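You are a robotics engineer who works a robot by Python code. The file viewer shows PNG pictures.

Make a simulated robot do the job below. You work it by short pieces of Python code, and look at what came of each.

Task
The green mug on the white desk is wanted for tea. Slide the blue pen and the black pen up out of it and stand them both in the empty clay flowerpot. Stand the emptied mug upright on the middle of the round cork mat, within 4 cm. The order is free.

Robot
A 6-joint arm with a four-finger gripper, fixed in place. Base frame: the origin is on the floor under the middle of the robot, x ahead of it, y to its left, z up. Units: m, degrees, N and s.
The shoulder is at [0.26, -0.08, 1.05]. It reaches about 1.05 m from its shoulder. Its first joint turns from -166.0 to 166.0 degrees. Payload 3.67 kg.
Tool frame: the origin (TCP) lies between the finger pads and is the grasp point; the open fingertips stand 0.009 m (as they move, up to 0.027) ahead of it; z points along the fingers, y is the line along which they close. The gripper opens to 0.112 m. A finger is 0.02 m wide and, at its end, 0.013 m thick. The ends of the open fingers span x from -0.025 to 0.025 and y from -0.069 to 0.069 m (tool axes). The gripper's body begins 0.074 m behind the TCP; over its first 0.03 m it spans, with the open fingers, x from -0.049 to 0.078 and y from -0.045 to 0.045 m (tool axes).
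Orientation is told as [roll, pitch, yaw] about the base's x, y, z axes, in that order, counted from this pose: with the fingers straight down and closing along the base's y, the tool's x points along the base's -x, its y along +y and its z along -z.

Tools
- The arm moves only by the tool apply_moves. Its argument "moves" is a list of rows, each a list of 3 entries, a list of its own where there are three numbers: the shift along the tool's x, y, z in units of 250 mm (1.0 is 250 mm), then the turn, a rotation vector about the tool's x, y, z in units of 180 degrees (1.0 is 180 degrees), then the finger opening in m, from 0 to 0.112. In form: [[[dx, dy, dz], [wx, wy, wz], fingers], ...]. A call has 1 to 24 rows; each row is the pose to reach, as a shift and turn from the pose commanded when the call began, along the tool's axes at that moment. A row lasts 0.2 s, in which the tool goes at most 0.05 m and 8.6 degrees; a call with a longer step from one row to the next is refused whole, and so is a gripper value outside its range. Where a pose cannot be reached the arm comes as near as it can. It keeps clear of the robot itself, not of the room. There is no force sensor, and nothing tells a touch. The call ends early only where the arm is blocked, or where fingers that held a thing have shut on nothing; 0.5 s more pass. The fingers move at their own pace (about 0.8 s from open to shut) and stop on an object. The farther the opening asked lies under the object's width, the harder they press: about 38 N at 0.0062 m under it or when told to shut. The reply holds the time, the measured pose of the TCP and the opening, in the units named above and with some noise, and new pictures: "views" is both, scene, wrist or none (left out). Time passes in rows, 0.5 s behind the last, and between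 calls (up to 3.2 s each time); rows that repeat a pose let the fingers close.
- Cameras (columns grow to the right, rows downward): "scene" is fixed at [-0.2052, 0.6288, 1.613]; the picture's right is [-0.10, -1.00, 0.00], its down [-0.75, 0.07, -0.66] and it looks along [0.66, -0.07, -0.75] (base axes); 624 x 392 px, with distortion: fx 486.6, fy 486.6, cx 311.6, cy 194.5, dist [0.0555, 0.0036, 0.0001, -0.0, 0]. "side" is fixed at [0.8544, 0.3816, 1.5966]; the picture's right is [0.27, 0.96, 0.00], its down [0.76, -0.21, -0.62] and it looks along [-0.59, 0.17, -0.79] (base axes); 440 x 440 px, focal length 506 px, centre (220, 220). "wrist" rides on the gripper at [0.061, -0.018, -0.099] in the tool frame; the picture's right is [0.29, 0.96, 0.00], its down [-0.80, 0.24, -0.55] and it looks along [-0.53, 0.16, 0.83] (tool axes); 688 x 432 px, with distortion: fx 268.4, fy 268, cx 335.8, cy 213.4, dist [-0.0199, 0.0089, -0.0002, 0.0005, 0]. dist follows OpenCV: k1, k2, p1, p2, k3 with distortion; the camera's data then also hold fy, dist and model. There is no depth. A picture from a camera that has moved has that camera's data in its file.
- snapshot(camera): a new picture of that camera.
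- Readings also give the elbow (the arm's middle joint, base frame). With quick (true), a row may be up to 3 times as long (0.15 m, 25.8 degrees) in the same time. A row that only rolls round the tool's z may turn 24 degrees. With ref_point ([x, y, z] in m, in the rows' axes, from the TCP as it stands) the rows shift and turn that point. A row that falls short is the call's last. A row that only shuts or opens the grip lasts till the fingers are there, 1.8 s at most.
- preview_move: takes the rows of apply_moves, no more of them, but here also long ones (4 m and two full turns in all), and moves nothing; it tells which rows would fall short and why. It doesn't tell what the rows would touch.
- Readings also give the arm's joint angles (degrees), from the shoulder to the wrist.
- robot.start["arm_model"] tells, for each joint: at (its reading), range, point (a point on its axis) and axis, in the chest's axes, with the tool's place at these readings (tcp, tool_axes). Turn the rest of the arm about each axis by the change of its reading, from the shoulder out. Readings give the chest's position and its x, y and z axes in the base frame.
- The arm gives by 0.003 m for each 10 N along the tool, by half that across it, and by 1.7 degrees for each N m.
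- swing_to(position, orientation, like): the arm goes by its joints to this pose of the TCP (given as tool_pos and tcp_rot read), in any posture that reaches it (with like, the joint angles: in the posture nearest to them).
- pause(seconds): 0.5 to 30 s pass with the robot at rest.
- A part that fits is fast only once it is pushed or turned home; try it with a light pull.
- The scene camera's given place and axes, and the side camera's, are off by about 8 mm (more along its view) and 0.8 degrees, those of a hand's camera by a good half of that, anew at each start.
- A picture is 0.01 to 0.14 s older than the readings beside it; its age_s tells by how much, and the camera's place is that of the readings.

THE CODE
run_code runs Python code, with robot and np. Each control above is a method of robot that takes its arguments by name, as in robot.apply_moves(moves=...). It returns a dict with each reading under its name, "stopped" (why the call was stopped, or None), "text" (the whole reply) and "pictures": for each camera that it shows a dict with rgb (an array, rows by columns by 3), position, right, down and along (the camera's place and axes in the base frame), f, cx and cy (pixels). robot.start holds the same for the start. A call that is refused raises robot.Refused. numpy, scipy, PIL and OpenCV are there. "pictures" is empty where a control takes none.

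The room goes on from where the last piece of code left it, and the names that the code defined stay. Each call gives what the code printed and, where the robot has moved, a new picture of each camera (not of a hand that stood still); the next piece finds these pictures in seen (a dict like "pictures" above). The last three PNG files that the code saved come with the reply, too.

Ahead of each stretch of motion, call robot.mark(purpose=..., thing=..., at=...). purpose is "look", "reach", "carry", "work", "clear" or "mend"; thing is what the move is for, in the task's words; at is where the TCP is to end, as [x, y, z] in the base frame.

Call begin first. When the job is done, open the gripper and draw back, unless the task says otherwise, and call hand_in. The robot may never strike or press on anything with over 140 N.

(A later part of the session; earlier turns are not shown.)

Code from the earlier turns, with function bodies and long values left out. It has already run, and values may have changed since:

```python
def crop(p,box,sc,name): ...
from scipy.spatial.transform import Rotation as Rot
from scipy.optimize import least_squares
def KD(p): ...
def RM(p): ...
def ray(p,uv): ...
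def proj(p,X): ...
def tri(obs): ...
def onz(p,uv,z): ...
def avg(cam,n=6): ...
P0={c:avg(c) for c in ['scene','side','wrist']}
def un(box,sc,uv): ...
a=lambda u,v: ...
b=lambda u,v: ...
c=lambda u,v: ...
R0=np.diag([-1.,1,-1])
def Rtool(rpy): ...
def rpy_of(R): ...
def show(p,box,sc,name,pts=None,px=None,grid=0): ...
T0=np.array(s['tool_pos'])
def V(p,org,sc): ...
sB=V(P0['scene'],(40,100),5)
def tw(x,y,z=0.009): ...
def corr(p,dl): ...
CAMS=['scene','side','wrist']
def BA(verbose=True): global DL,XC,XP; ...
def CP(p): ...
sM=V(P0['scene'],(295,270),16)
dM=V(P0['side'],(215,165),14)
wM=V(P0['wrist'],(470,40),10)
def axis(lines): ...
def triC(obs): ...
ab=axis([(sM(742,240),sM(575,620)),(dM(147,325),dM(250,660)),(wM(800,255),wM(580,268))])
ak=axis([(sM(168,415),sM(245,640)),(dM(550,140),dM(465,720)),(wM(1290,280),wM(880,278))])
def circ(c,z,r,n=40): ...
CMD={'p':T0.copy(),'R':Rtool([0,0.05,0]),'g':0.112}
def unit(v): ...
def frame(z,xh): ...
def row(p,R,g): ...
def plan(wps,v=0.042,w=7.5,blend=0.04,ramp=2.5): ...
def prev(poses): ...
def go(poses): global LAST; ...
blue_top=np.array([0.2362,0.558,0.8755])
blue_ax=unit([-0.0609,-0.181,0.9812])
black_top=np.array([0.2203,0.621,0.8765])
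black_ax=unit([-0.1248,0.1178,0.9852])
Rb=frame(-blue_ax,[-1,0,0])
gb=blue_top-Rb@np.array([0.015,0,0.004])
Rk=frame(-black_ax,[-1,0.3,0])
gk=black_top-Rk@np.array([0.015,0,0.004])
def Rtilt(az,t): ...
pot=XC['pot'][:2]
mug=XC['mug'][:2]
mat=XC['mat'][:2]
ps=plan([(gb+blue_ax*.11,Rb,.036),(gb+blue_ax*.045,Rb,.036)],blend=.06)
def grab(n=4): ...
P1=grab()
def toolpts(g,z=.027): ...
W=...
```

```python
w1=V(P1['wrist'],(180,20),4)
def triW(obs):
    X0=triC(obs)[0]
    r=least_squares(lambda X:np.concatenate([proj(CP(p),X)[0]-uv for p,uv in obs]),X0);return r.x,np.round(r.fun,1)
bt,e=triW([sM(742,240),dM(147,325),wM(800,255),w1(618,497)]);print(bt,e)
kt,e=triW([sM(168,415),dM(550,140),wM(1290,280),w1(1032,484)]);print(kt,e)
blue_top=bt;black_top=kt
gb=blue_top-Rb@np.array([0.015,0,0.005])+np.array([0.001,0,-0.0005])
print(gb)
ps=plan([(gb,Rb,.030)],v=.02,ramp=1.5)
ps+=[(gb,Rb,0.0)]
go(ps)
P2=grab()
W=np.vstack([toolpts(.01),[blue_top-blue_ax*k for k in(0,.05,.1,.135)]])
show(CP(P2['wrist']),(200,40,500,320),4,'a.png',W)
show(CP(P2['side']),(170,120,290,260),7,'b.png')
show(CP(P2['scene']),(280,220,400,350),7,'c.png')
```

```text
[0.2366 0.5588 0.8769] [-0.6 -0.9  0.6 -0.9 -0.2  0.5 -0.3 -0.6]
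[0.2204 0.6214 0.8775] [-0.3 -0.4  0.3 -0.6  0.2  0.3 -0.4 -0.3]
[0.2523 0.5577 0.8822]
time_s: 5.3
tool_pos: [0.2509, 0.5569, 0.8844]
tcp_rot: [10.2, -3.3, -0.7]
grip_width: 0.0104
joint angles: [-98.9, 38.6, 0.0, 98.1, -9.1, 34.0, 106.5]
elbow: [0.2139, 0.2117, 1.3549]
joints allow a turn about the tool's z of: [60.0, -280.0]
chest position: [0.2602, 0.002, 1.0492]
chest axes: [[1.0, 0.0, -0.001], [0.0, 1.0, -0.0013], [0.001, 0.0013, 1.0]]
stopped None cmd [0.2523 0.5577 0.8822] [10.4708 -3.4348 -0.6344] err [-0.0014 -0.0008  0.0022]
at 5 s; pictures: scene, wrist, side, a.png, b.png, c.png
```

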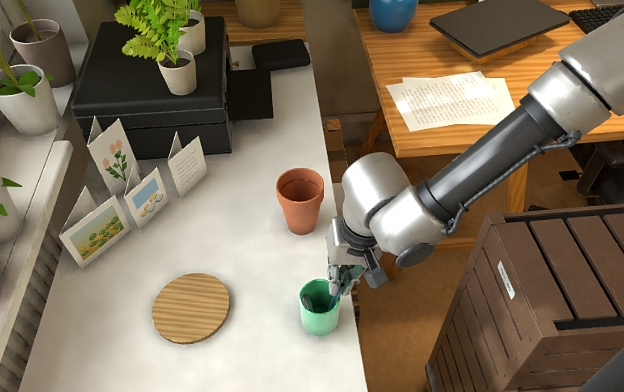

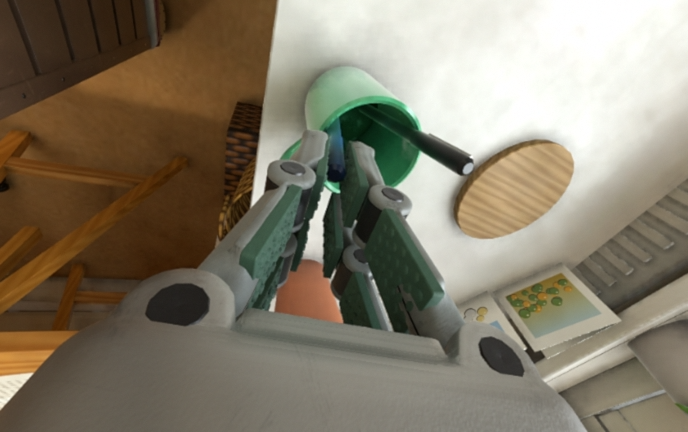

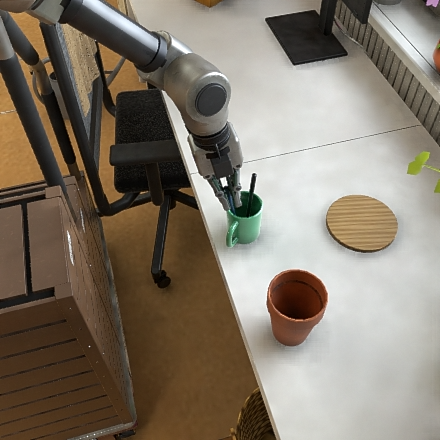

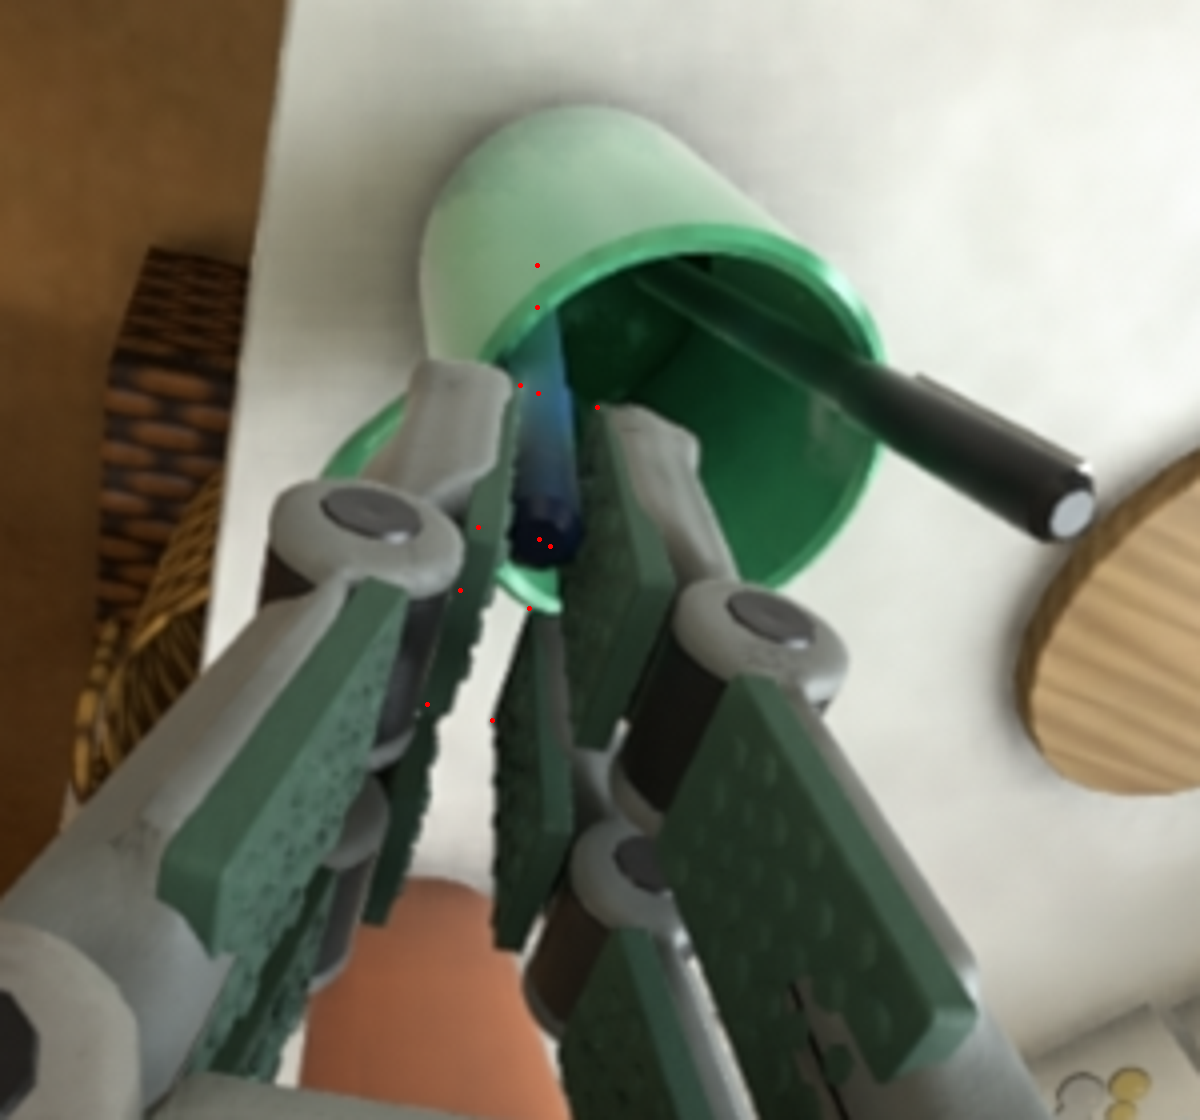

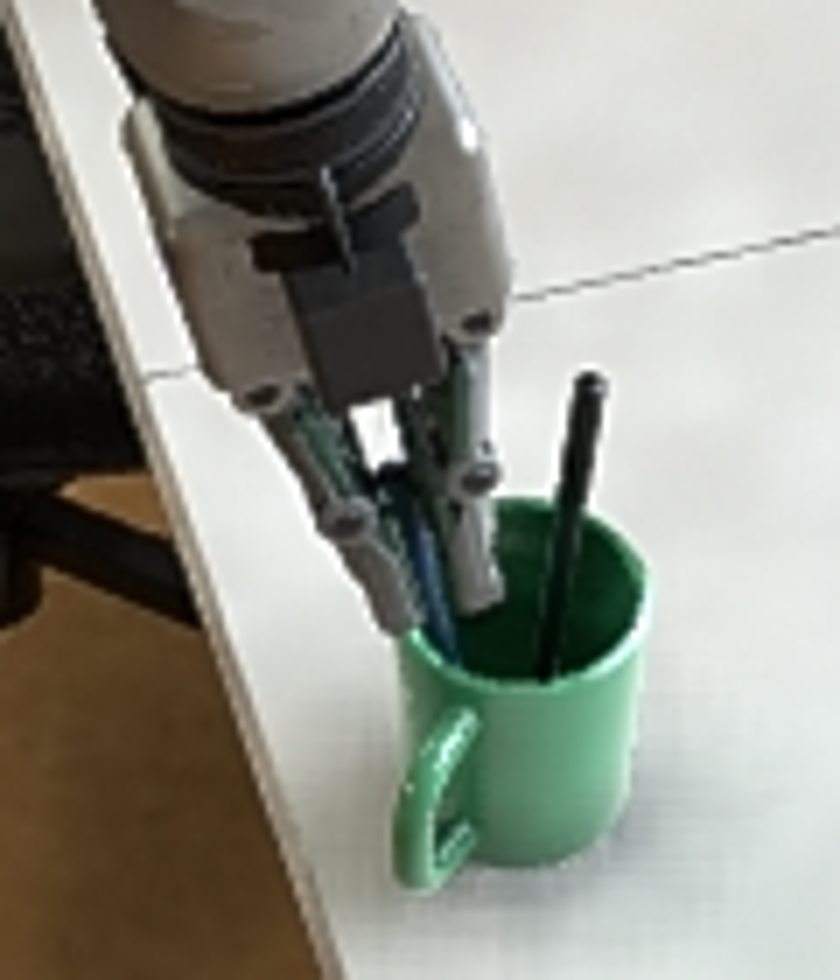

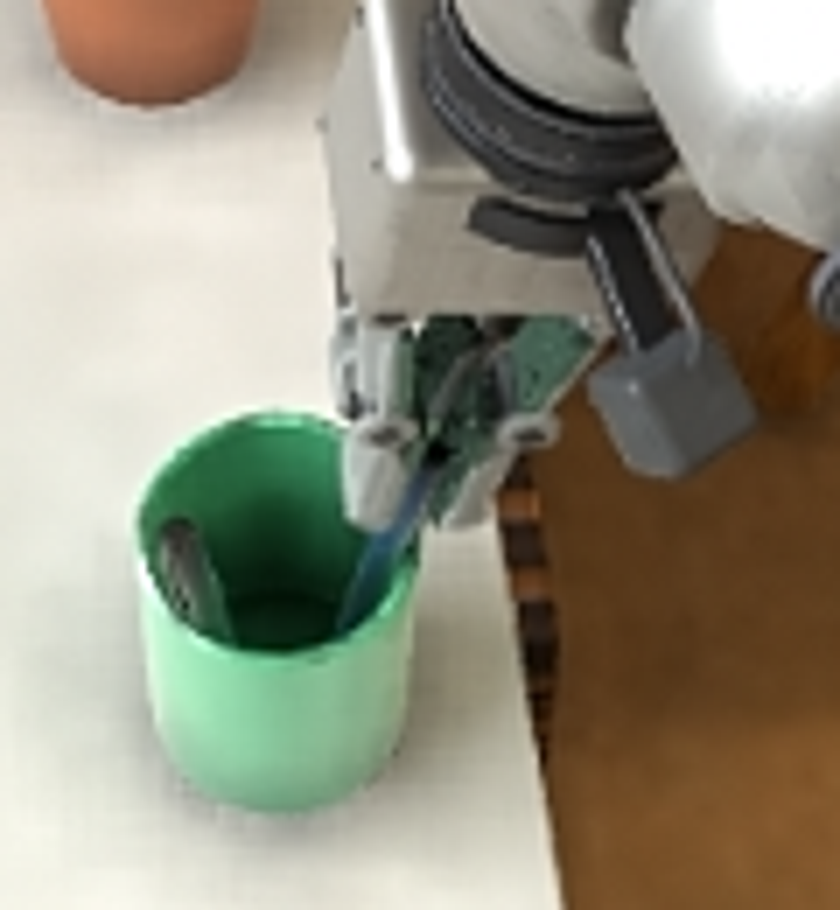

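```python
axp=unit([-np.tan(np.radians(4)),0,1]);Rp=frame(-axp,[-1,0,0])
tip_t=np.array([0.015,0,0.144])
relb=np.r_[pot+[-0.011,0],0.746]-Rp@tip_t;print(relb)
robot.mark(purpose='carry',thing='blue pen',at=list(map(float,relb)))
up=gb+unit(blue_ax+[0.02,0.05,0])*.165
ps=plan([(up,Rb,0),(relb+axp*.15,Rp,0)],blend=.06,v=.038)
for p,R,g in ps: print(p,p+R@tip_t)
go(ps)
P3=grab()
W=np.vstack([[CMD['p']+CMD['R']@np.array([.015,0,z]) for z in(.005,.05,.1,.144)],circ(pot,.864,.049),circ(pot,.744,.028)])
show(CP(P3['wrist']),(260,30,440,210),7,'a.png',W)
show(CP(P3['side']),(240,150,380,360),6,'b.png',W)
show(CP(P3['scene']),(240,70,380,250),6,'c.png',W)
```

```text
[0.4801 0.6098 0.8907]
[0.252  0.5568 0.8893] [0.2458 0.583  0.747 ]
[0.2511 0.5539 0.9105] [0.2449 0.5802 0.7683]
[0.2497 0.5494 0.9442] [0.2435 0.5757 0.802 ]
[0.2482 0.5447 0.9796] [0.242  0.571  0.8374]
[0.2514 0.5415 1.0149] [0.2452 0.5672 0.8725]
[0.2746 0.5461 1.0399] [0.2686 0.569  0.8971]
[0.3083 0.5566 1.0441] [0.3024 0.5756 0.9007]
[0.3422 0.5678 1.0433] [0.3366 0.5828 0.8994]
[0.3762 0.579  1.0425] [0.3708 0.59   0.8983]
[0.4102 0.5902 1.0417] [0.4049 0.5972 0.8972]
[0.4425 0.6009 1.041 ] [0.4374 0.6041 0.8963]
[0.4628 0.6076 1.0405] [0.4579 0.6084 0.8958]
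[0.4696 0.6098 1.0403] [0.4647 0.6098 0.8956]
time_s: 8.2
tool_pos: [0.4683, 0.6096, 1.041]
tcp_rot: [0.2, -3.8, 0.3]
grip_width: 0.0104
joint angles: [-80.0, 46.0, 0.0, 56.2, -3.9, 76.9, 80.6]
elbow: [0.3206, 0.2483, 1.3157]
joints allow a turn about the tool's z of: [90.0, -250.0]
chest position: [0.2605, 0.0023, 1.0491]
chest axes: [[1.0, 0.0, -0.0013], [0.0, 1.0, -0.0017], [0.0013, 0.0017, 1.0]]
stopped None cmd [0.4696 0.6098 1.0403] [-0. -4. -0.] err [-0.0013 -0.0002  0.0007]
at 8 s; pictures: scene, wrist, side, a.png, b.png, c.png
```

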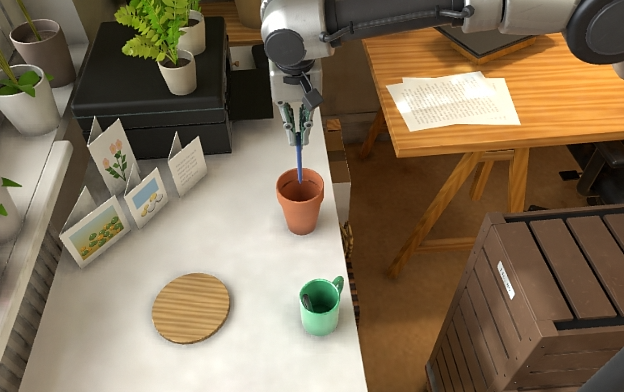

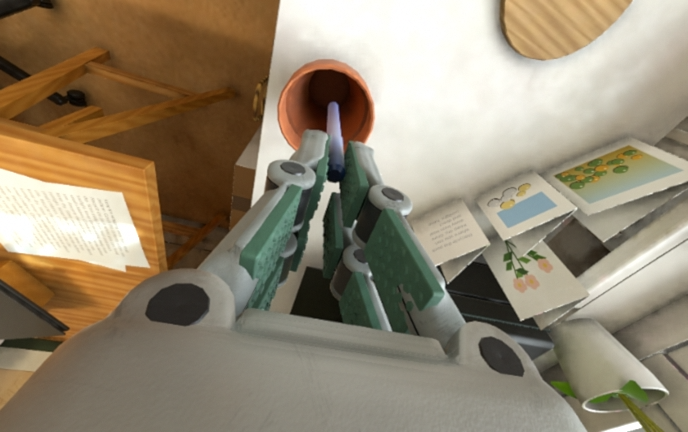

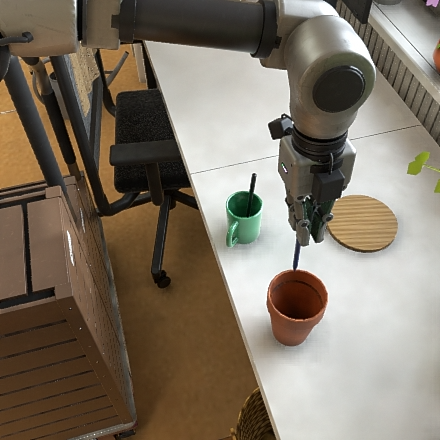

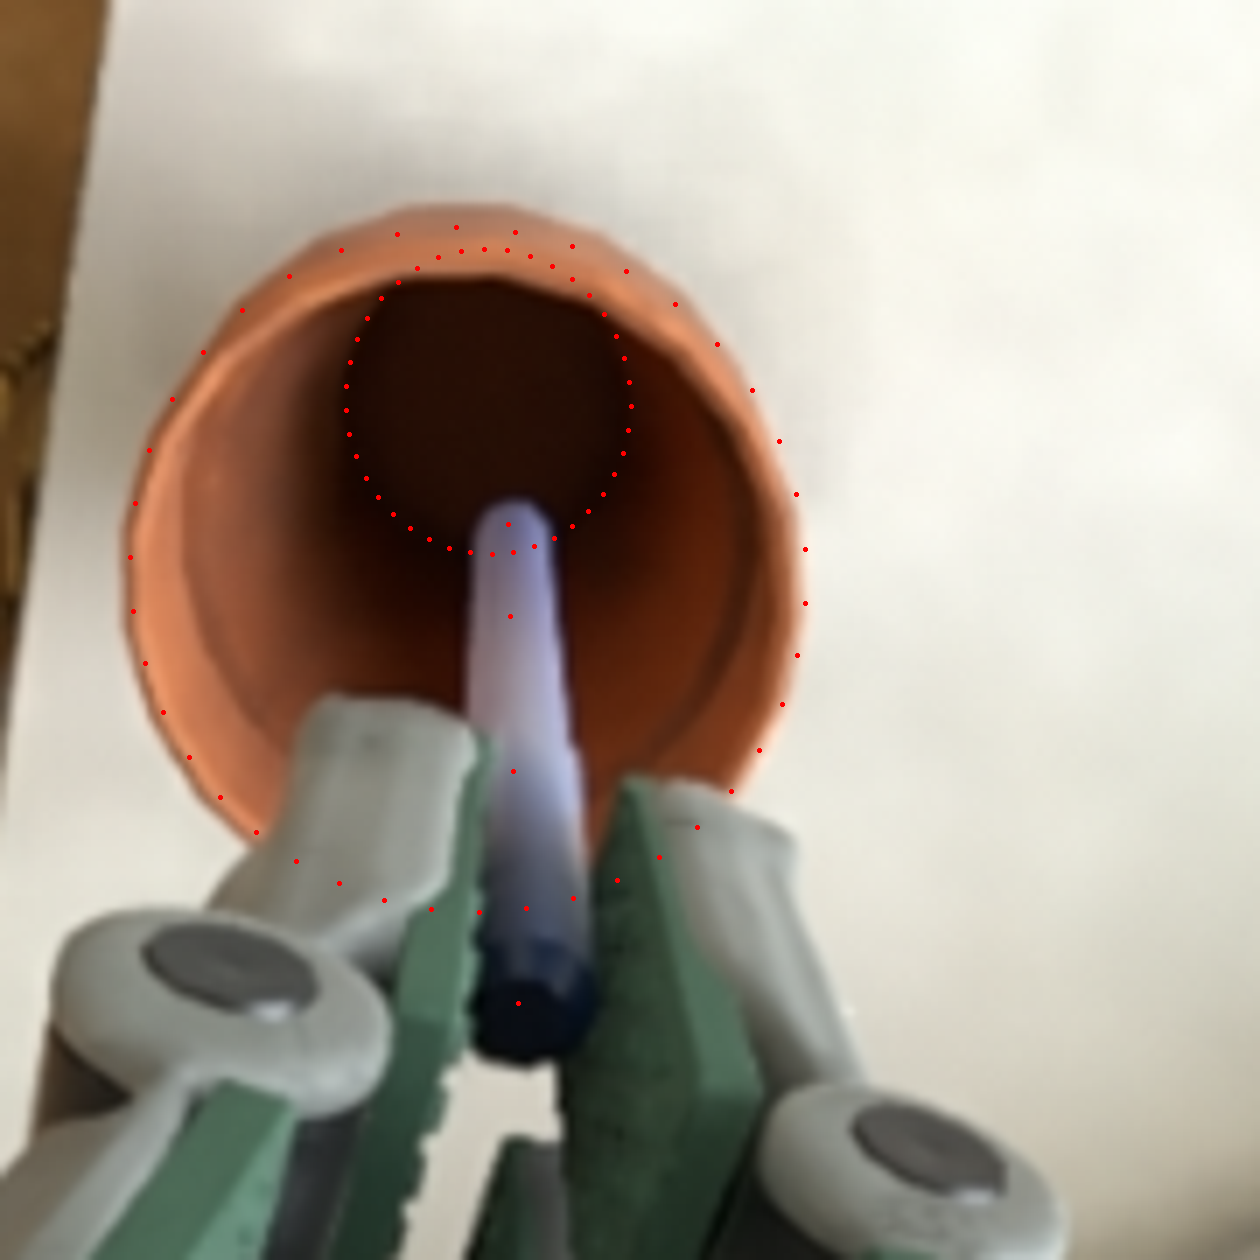

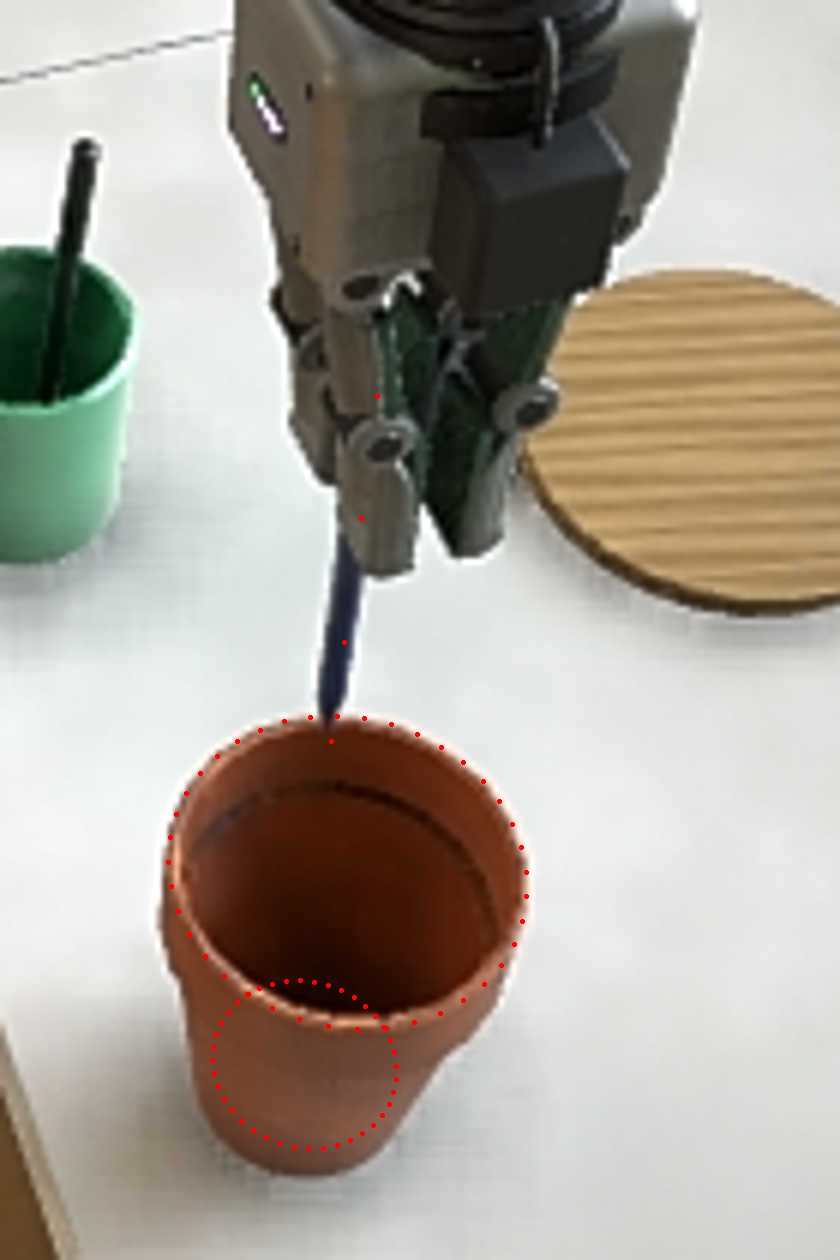

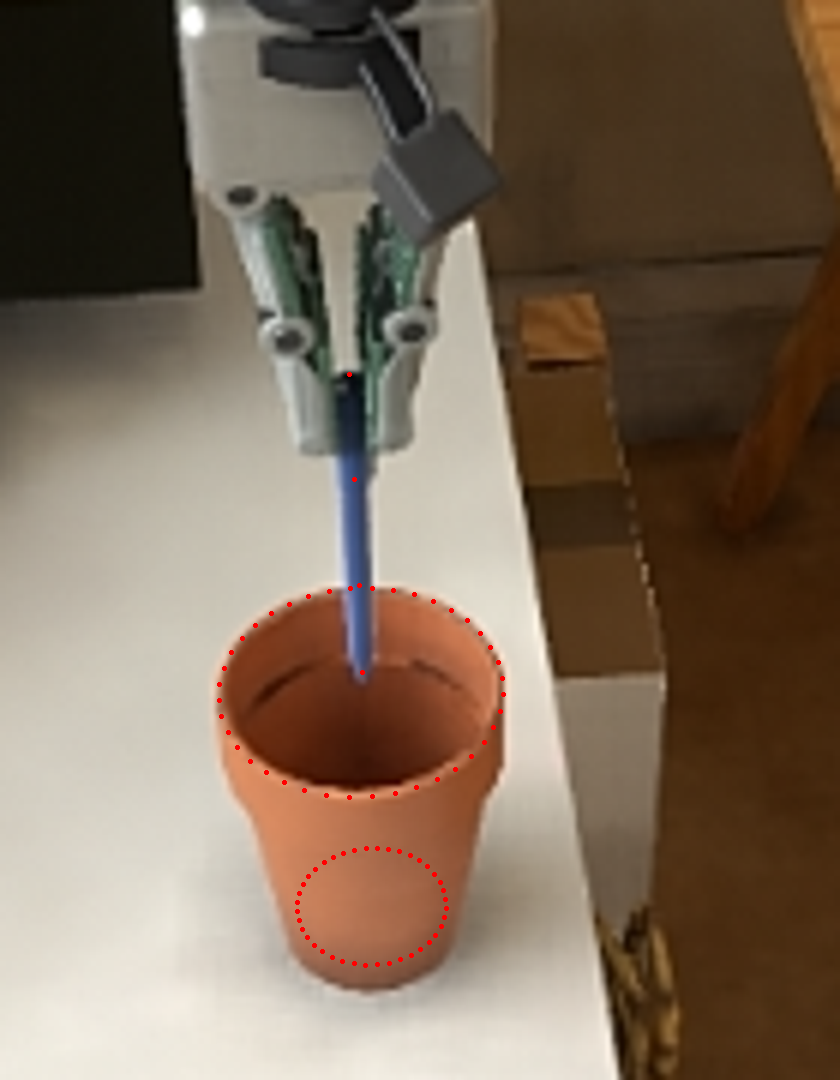

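```python
d3=V(P3['side'],(240,150),6);s3=V(P3['scene'],(240,70),6)
X,e=triW([d3(328,733),s3(362,688)]);print(X,e)
Tm=np.array(LAST['tool_pos']);print('tip in tool',Rtool(LAST['tcp_rot']).T@(X-Tm))
pw=avg('wrist',16);pw['cam']='wrist'
q=CP(pw);q['rgb']=np.clip(pw['rgb'].astype(float)*4,0,255).astype(np.uint8)
show(q,(290,55,370,135),14,'a.png',np.vstack([circ(pot,.744,.028),circ(pot,.864,.044)]))
```

```text
[0.4603 0.6108 0.8929] [-0.1  0.  -0.1 -0. ]
tip in tool [0.0178 0.0007 0.1472]
at 8 s; pictures: a.png
```

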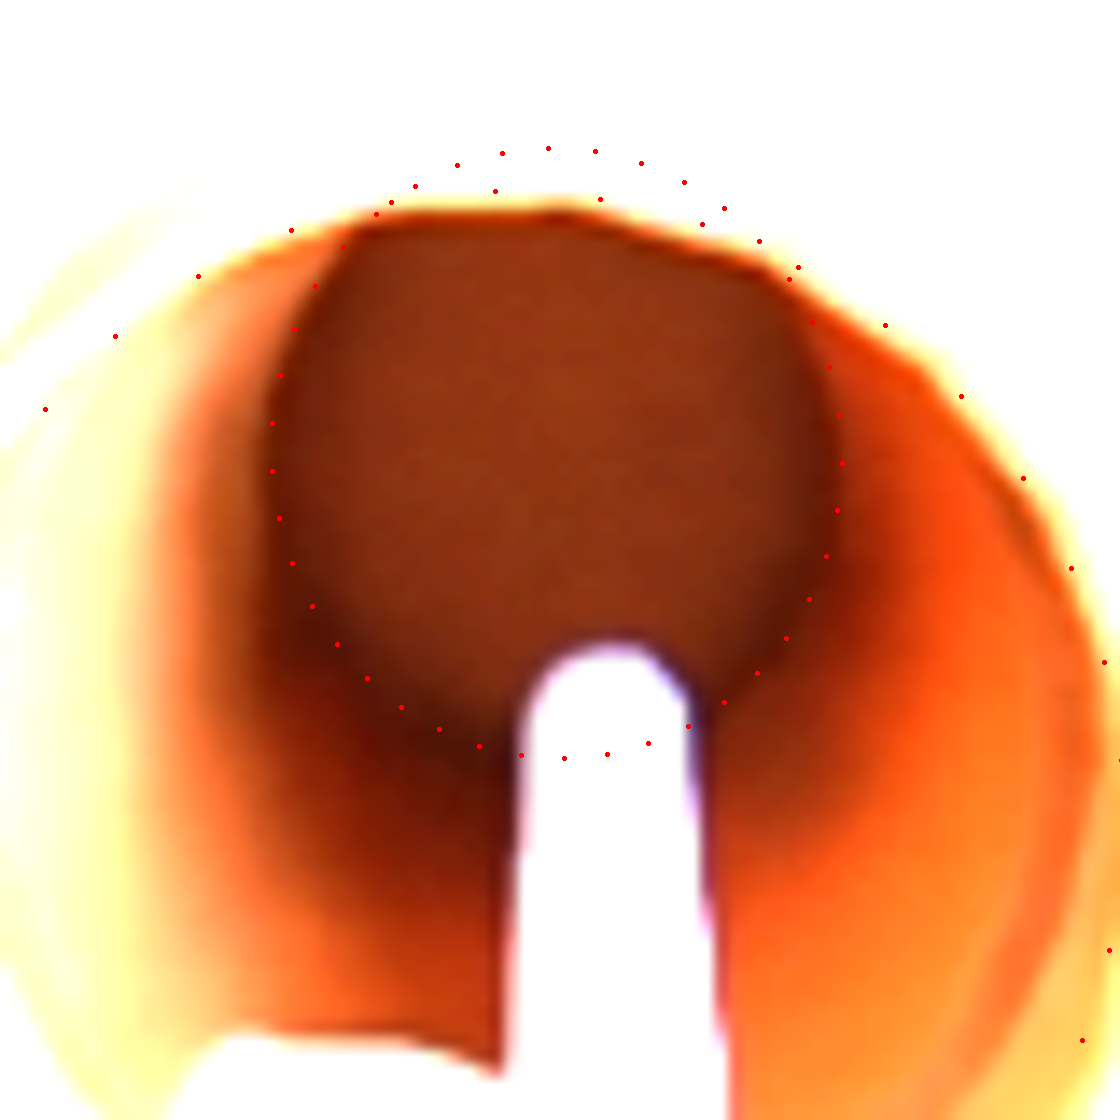

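```python
axp=unit([-np.tan(np.radians(5.5)),0,1]);Rp=frame(-axp,[-1,0,0])
relb=np.array([0.4805,0.6095,0.8905])
ps=plan([(relb,Rp,0)],v=.028,ramp=3)
r=go(ps)
if r['stopped'] is None:
    robot.mark(purpose='clear',thing='blue pen',at=list(map(float,relb+[0,0,.07])))
    go([(relb,Rp,0.022)])
P4=grab()
show(CP(P4['wrist']),(200,0,500,300),4,'a.png')
show(CP(P4['scene']),(250,110,360,250),7,'c.png')
```

```text
time_s: 10.4
tool_pos: [0.4787, 0.6098, 0.8909]
tcp_rot: [0.1, -5.5, 0.1]
grip_width: 0.0104
joint angles: [-79.6, 52.8, 0.0, 67.0, -6.3, 59.2, 82.8]
elbow: [0.3273, 0.2771, 1.277]
joints allow a turn about the tool's z of: [90.0, -250.0]
chest position: [0.2605, 0.0024, 1.0491]
chest axes: [[1.0, 0.0, -0.0012], [0.0, 1.0, -0.0017], [0.0012, 0.0017, 1.0]]
stopped None cmd [0.4805 0.6095 0.8905] [ 0.  -5.5 -0. ] err [-0.0018  0.0003  0.0004]
time_s: 11.2
tool_pos: [0.4807, 0.6098, 0.8925]
tcp_rot: [0.0, -5.4, 0.1]
grip_width: 0.0217
joint angles: [-79.6, 52.8, 0.0, 66.8, -6.2, 59.4, 82.7]
elbow: [0.3267, 0.2748, 1.2727]
joints allow a turn about the tool's z of: [90.0, -250.0]
chest position: [0.2605, 0.0023, 1.0491]
chest axes: [[1.0, 0.0, -0.0012], [0.0, 1.0, -0.0016], [0.0012, 0.0016, 1.0]]
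stopped None cmd [0.4805 0.6095 0.8905] [ 0.  -5.5  0. ] err [0.0002 0.0003 0.002 ]
at 12 s; pictures: scene, wrist, side, a.png, c.png
```

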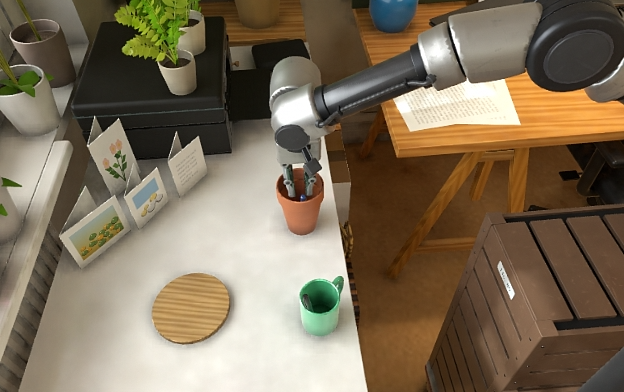

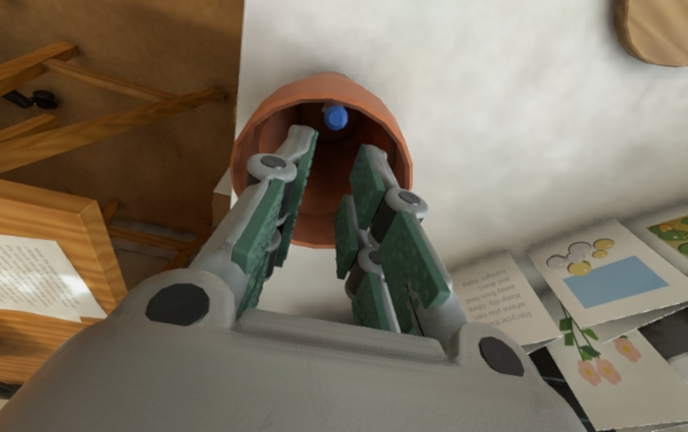

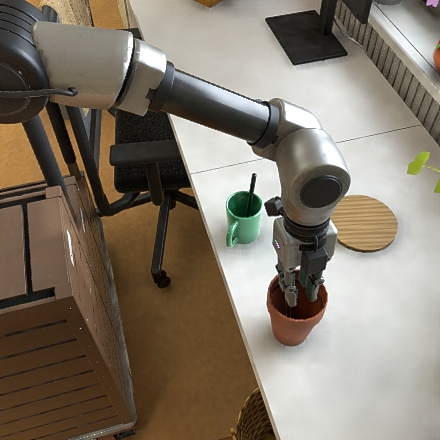

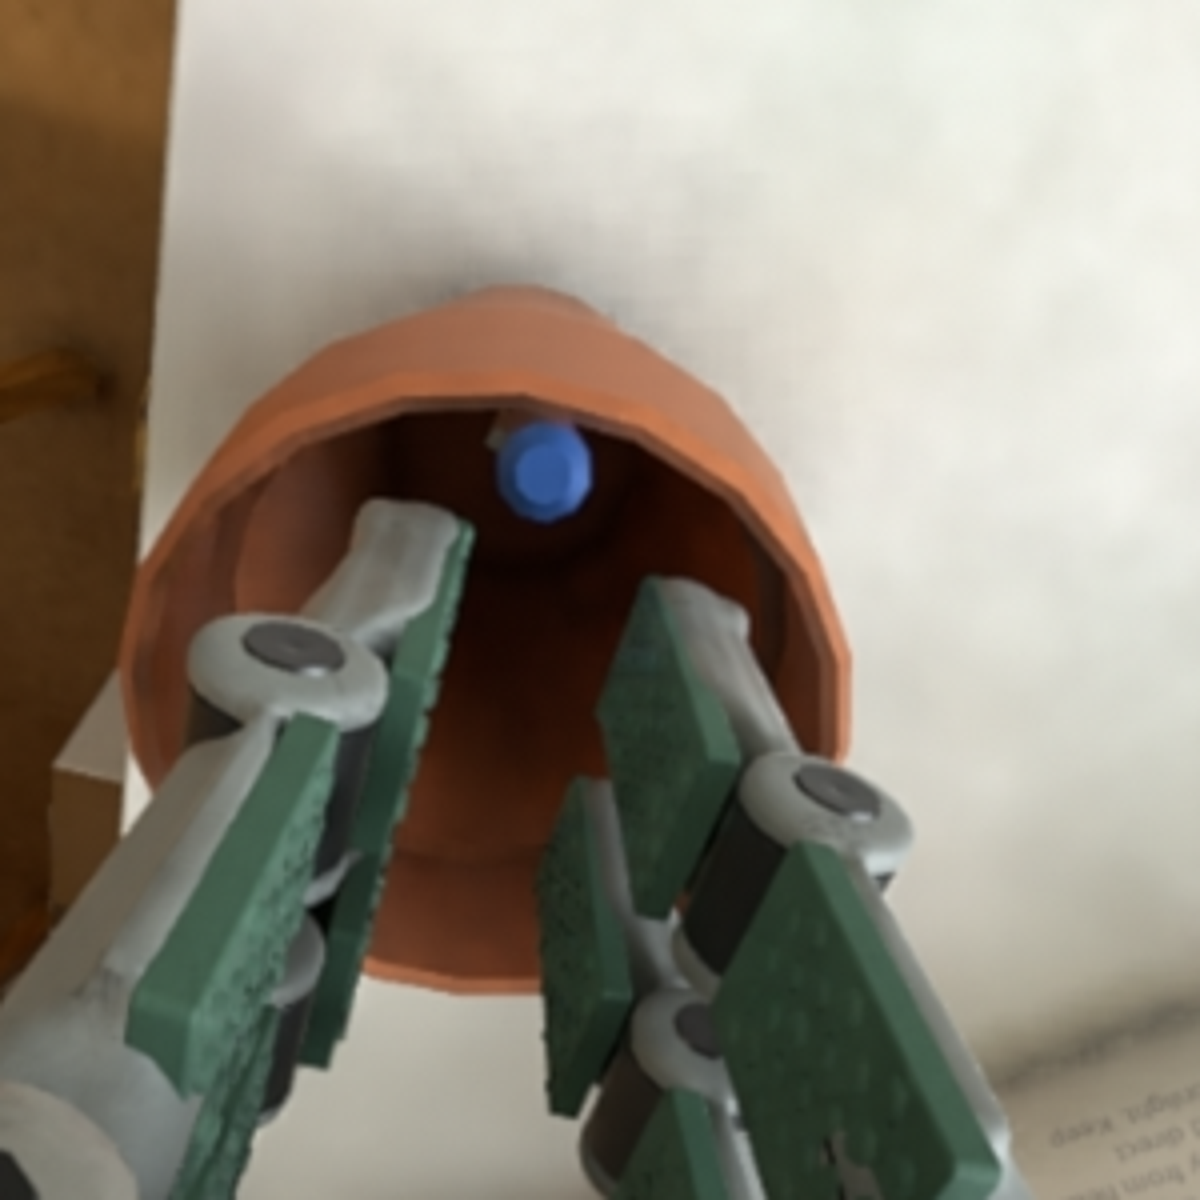

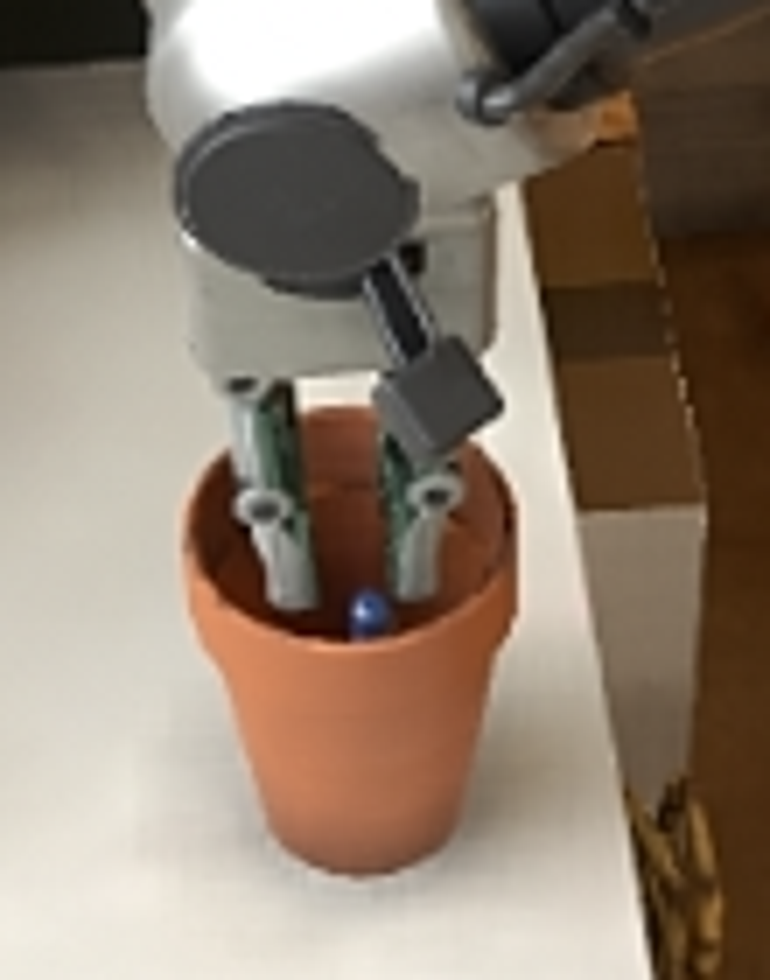

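```python
Rk=frame(-black_ax,[-1,1,0]);gk=black_top-Rk@np.array([0.015,0,0.005])+np.array([0.0005,0,-0.001])
robot.mark(purpose='reach',thing='black pen',at=list(map(float,gk)))
ps=plan([(relb+[0,0,.085],Rp,.022),(gk+black_ax*.095,Rk,.032),(gk+black_ax*.045,Rk,.032)],blend=[.045,.04],v=.04)
for p,R,g in ps: print(p,p+R@np.array([0,0,.027]),g)
prev(ps)
go(ps)
P5=grab()
W=np.vstack([toolpts(.036),[black_top-black_ax*k for k in(0,.05,.1,.135)],circ(mug,.8243,.0364)])
show(CP(P5['wrist']),(220,20,460,280),5,'a.png',W)
show(CP(P5['side']),(200,90,340,360),5,'b.png',W)
```

```text
[0.4805 0.6095 0.8981] [0.4831 0.6095 0.8713] 0.022
[0.4805 0.6095 0.921 ] [0.4831 0.6095 0.8942] 0.022
[0.475  0.6098 0.9564] [0.4776 0.6097 0.9296] 0.0222
[0.4438 0.6114 0.9754] [0.4466 0.611  0.9485] 0.0234
[0.4057 0.6133 0.9761] [0.4087 0.6124 0.9493] 0.0249
[0.3675 0.6152 0.9764] [0.3708 0.6139 0.9496] 0.0263
[0.3294 0.6171 0.9767] [0.3328 0.6153 0.95  ] 0.0278
[0.2913 0.619  0.977 ] [0.2947 0.6168 0.9503] 0.0292
[0.2532 0.6209 0.9771] [0.2566 0.6182 0.9504] 0.0307
[0.225  0.6202 0.9584] [0.2284 0.6171 0.9318] 0.0319
[0.2242 0.6177 0.9358] [0.2275 0.6145 0.9092] 0.032
[0.2251 0.6168 0.9283] [0.2285 0.6136 0.9017] 0.032
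12 rows: every row is in reach
time_s: 14.2
tool_pos: [0.2248, 0.6173, 0.9299]
tcp_rot: [0.3, -10.2, -45.0]
grip_width: 0.0306
joint angles: [-100.8, 52.6, 0.0, 61.6, -6.3, 74.1, 148.0]
elbow: [0.1937, 0.2771, 1.2737]
joints allow a turn about the tool's z of: [20.0, -320.0]
chest position: [0.2601, 0.0024, 1.0492]
chest axes: [[1.0, 0.0001, -0.0009], [-0.0001, 1.0, -0.0017], [0.0009, 0.0017, 1.0]]
stopped None cmd [0.2251 0.6168 0.9283] [  0.2922  -9.8771 -45.0501] err [-0.0003  0.0005  0.0016]
at 14 s; pictures: scene, wrist, side, a.png, b.png
```

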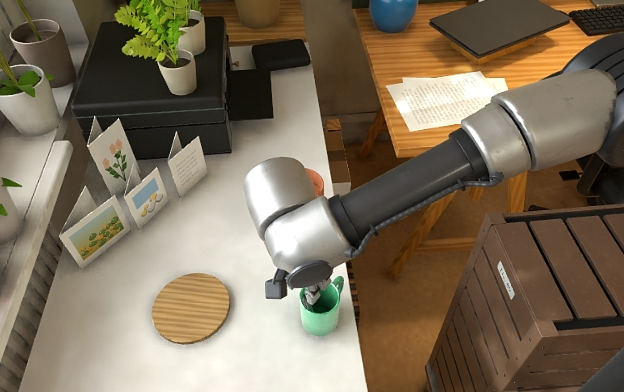

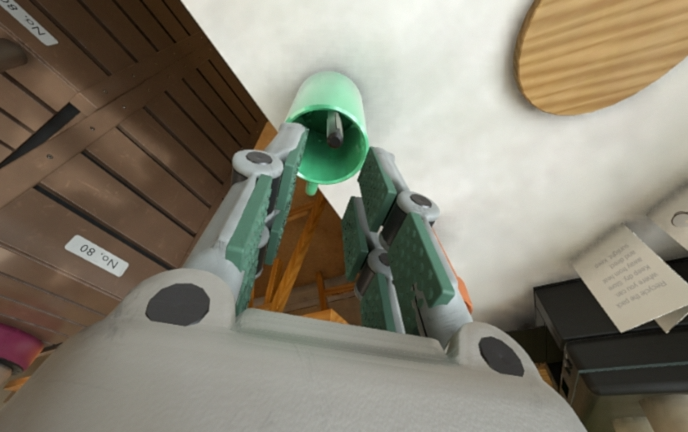

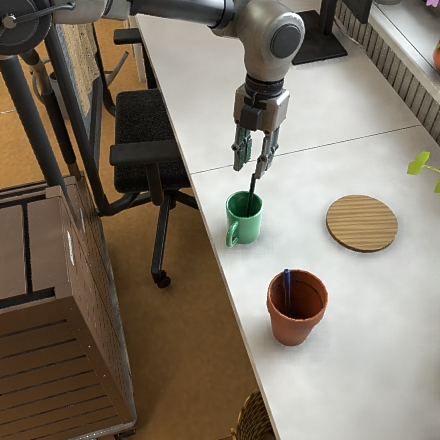

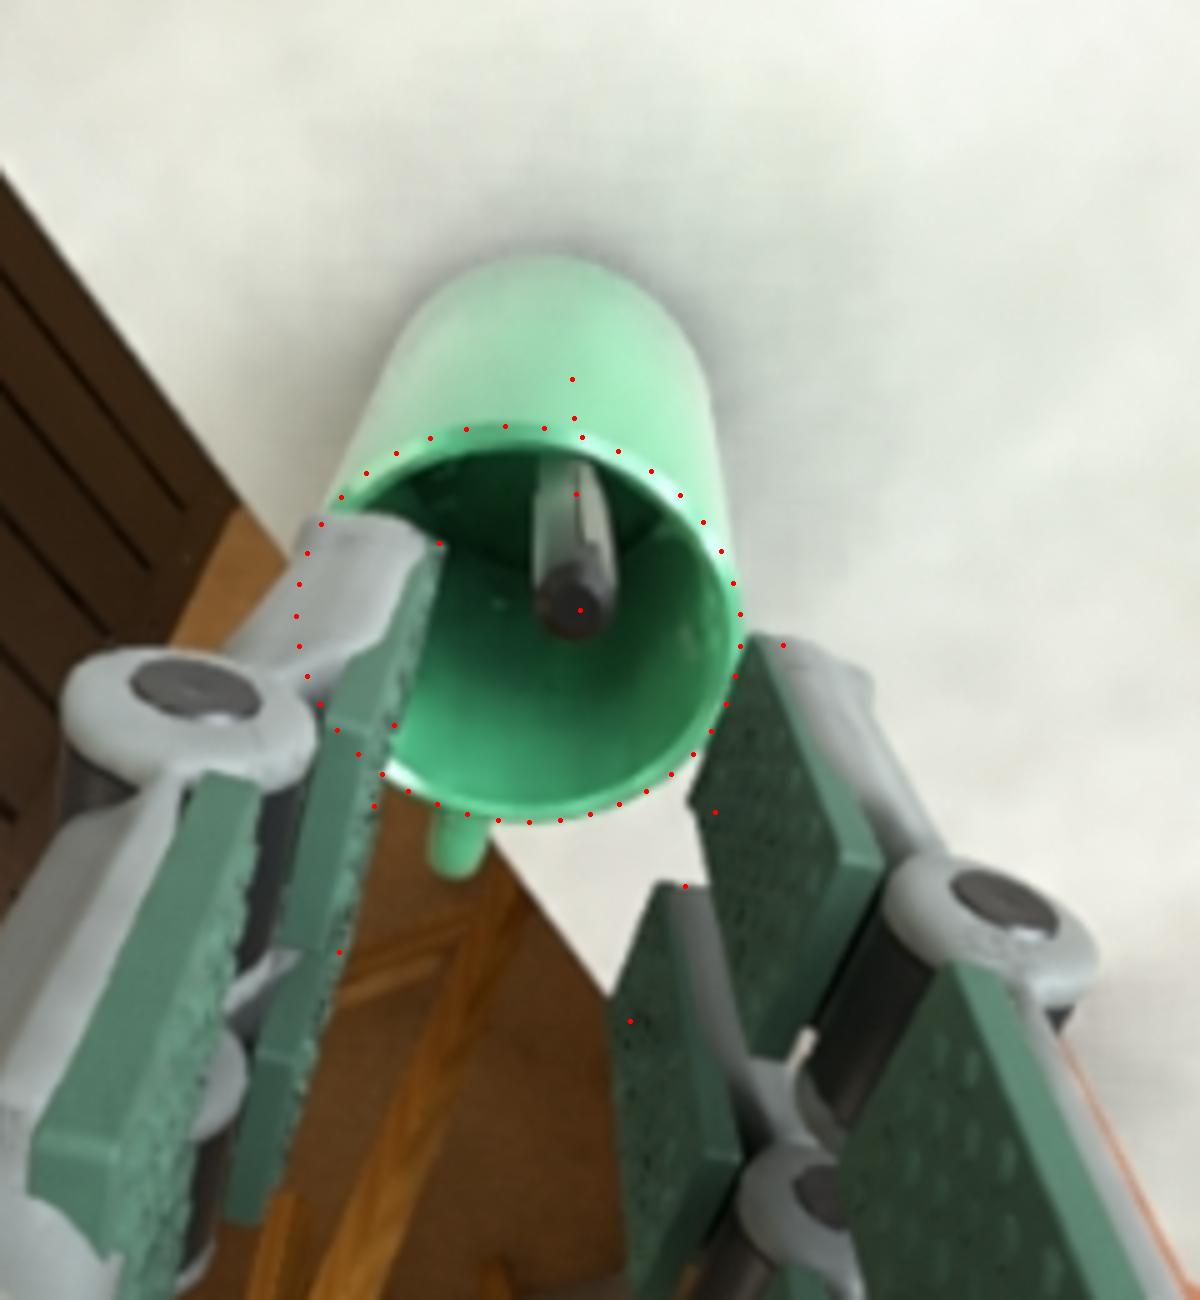

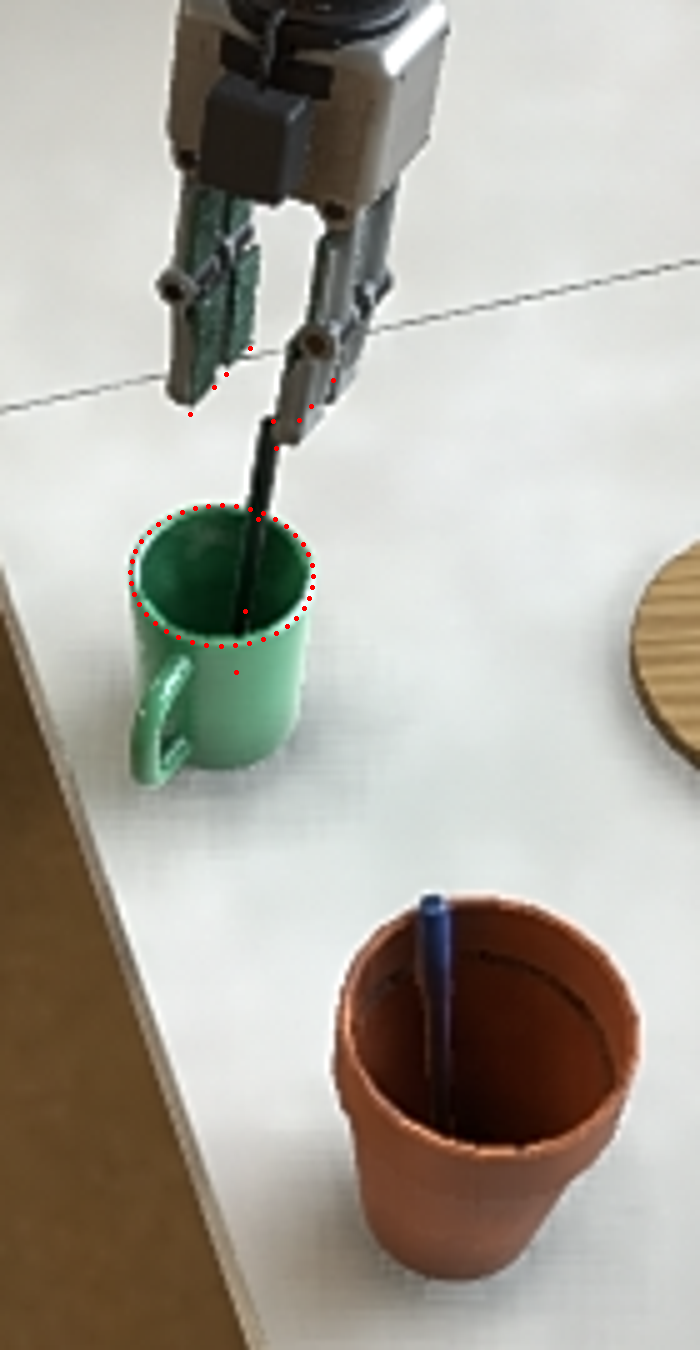

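```python
d5=V(P5['side'],(200,90),5);w4=V(P4['wrist'],(200,0),4);s4=V(P4['scene'],(250,110),7)
bp,e=triW([d5(433,903),w4(543,470),s4(368,603)]);print('blue top in pot',bp,bp[:2]-pot,e)
ps=plan([(gk,Rk,.028)],v=.02,ramp=1.5)
ps=[(p,R,.032) for p,R,g in ps]+[(gk,Rk,0.0)]
go(ps)
P6=grab()
show(CP(P6['wrist']),(200,40,500,320),4,'a.png')
show(CP(P6['side']),(190,120,310,260),7,'b.png')
```

```text
blue top in pot [0.444  0.6041 0.8755] [-0.0422 -0.0057] [-0.3  0.2  0.4  0.2  1.9  0.1]
time_s: 16.1
tool_pos: [0.2285, 0.6128, 0.885]
tcp_rot: [0.3, -10.1, -45.0]
grip_width: 0.0103
joint angles: [-100.3, 54.4, 0.0, 65.2, -6.4, 68.7, 148.1]
elbow: [0.1945, 0.2836, 1.265]
joints allow a turn about the tool's z of: [20.0, -320.0]
chest position: [0.2602, 0.0024, 1.0492]
chest axes: [[1.0, 0.0, -0.0009], [0.0, 1.0, -0.0017], [0.0009, 0.0017, 1.0]]
stopped None cmd [0.2307 0.6115 0.884 ] [  0.2922  -9.8771 -45.0501] err [-0.0022  0.0013  0.001 ]
at 16 s; pictures: scene, wrist, side, a.png, b.png
```

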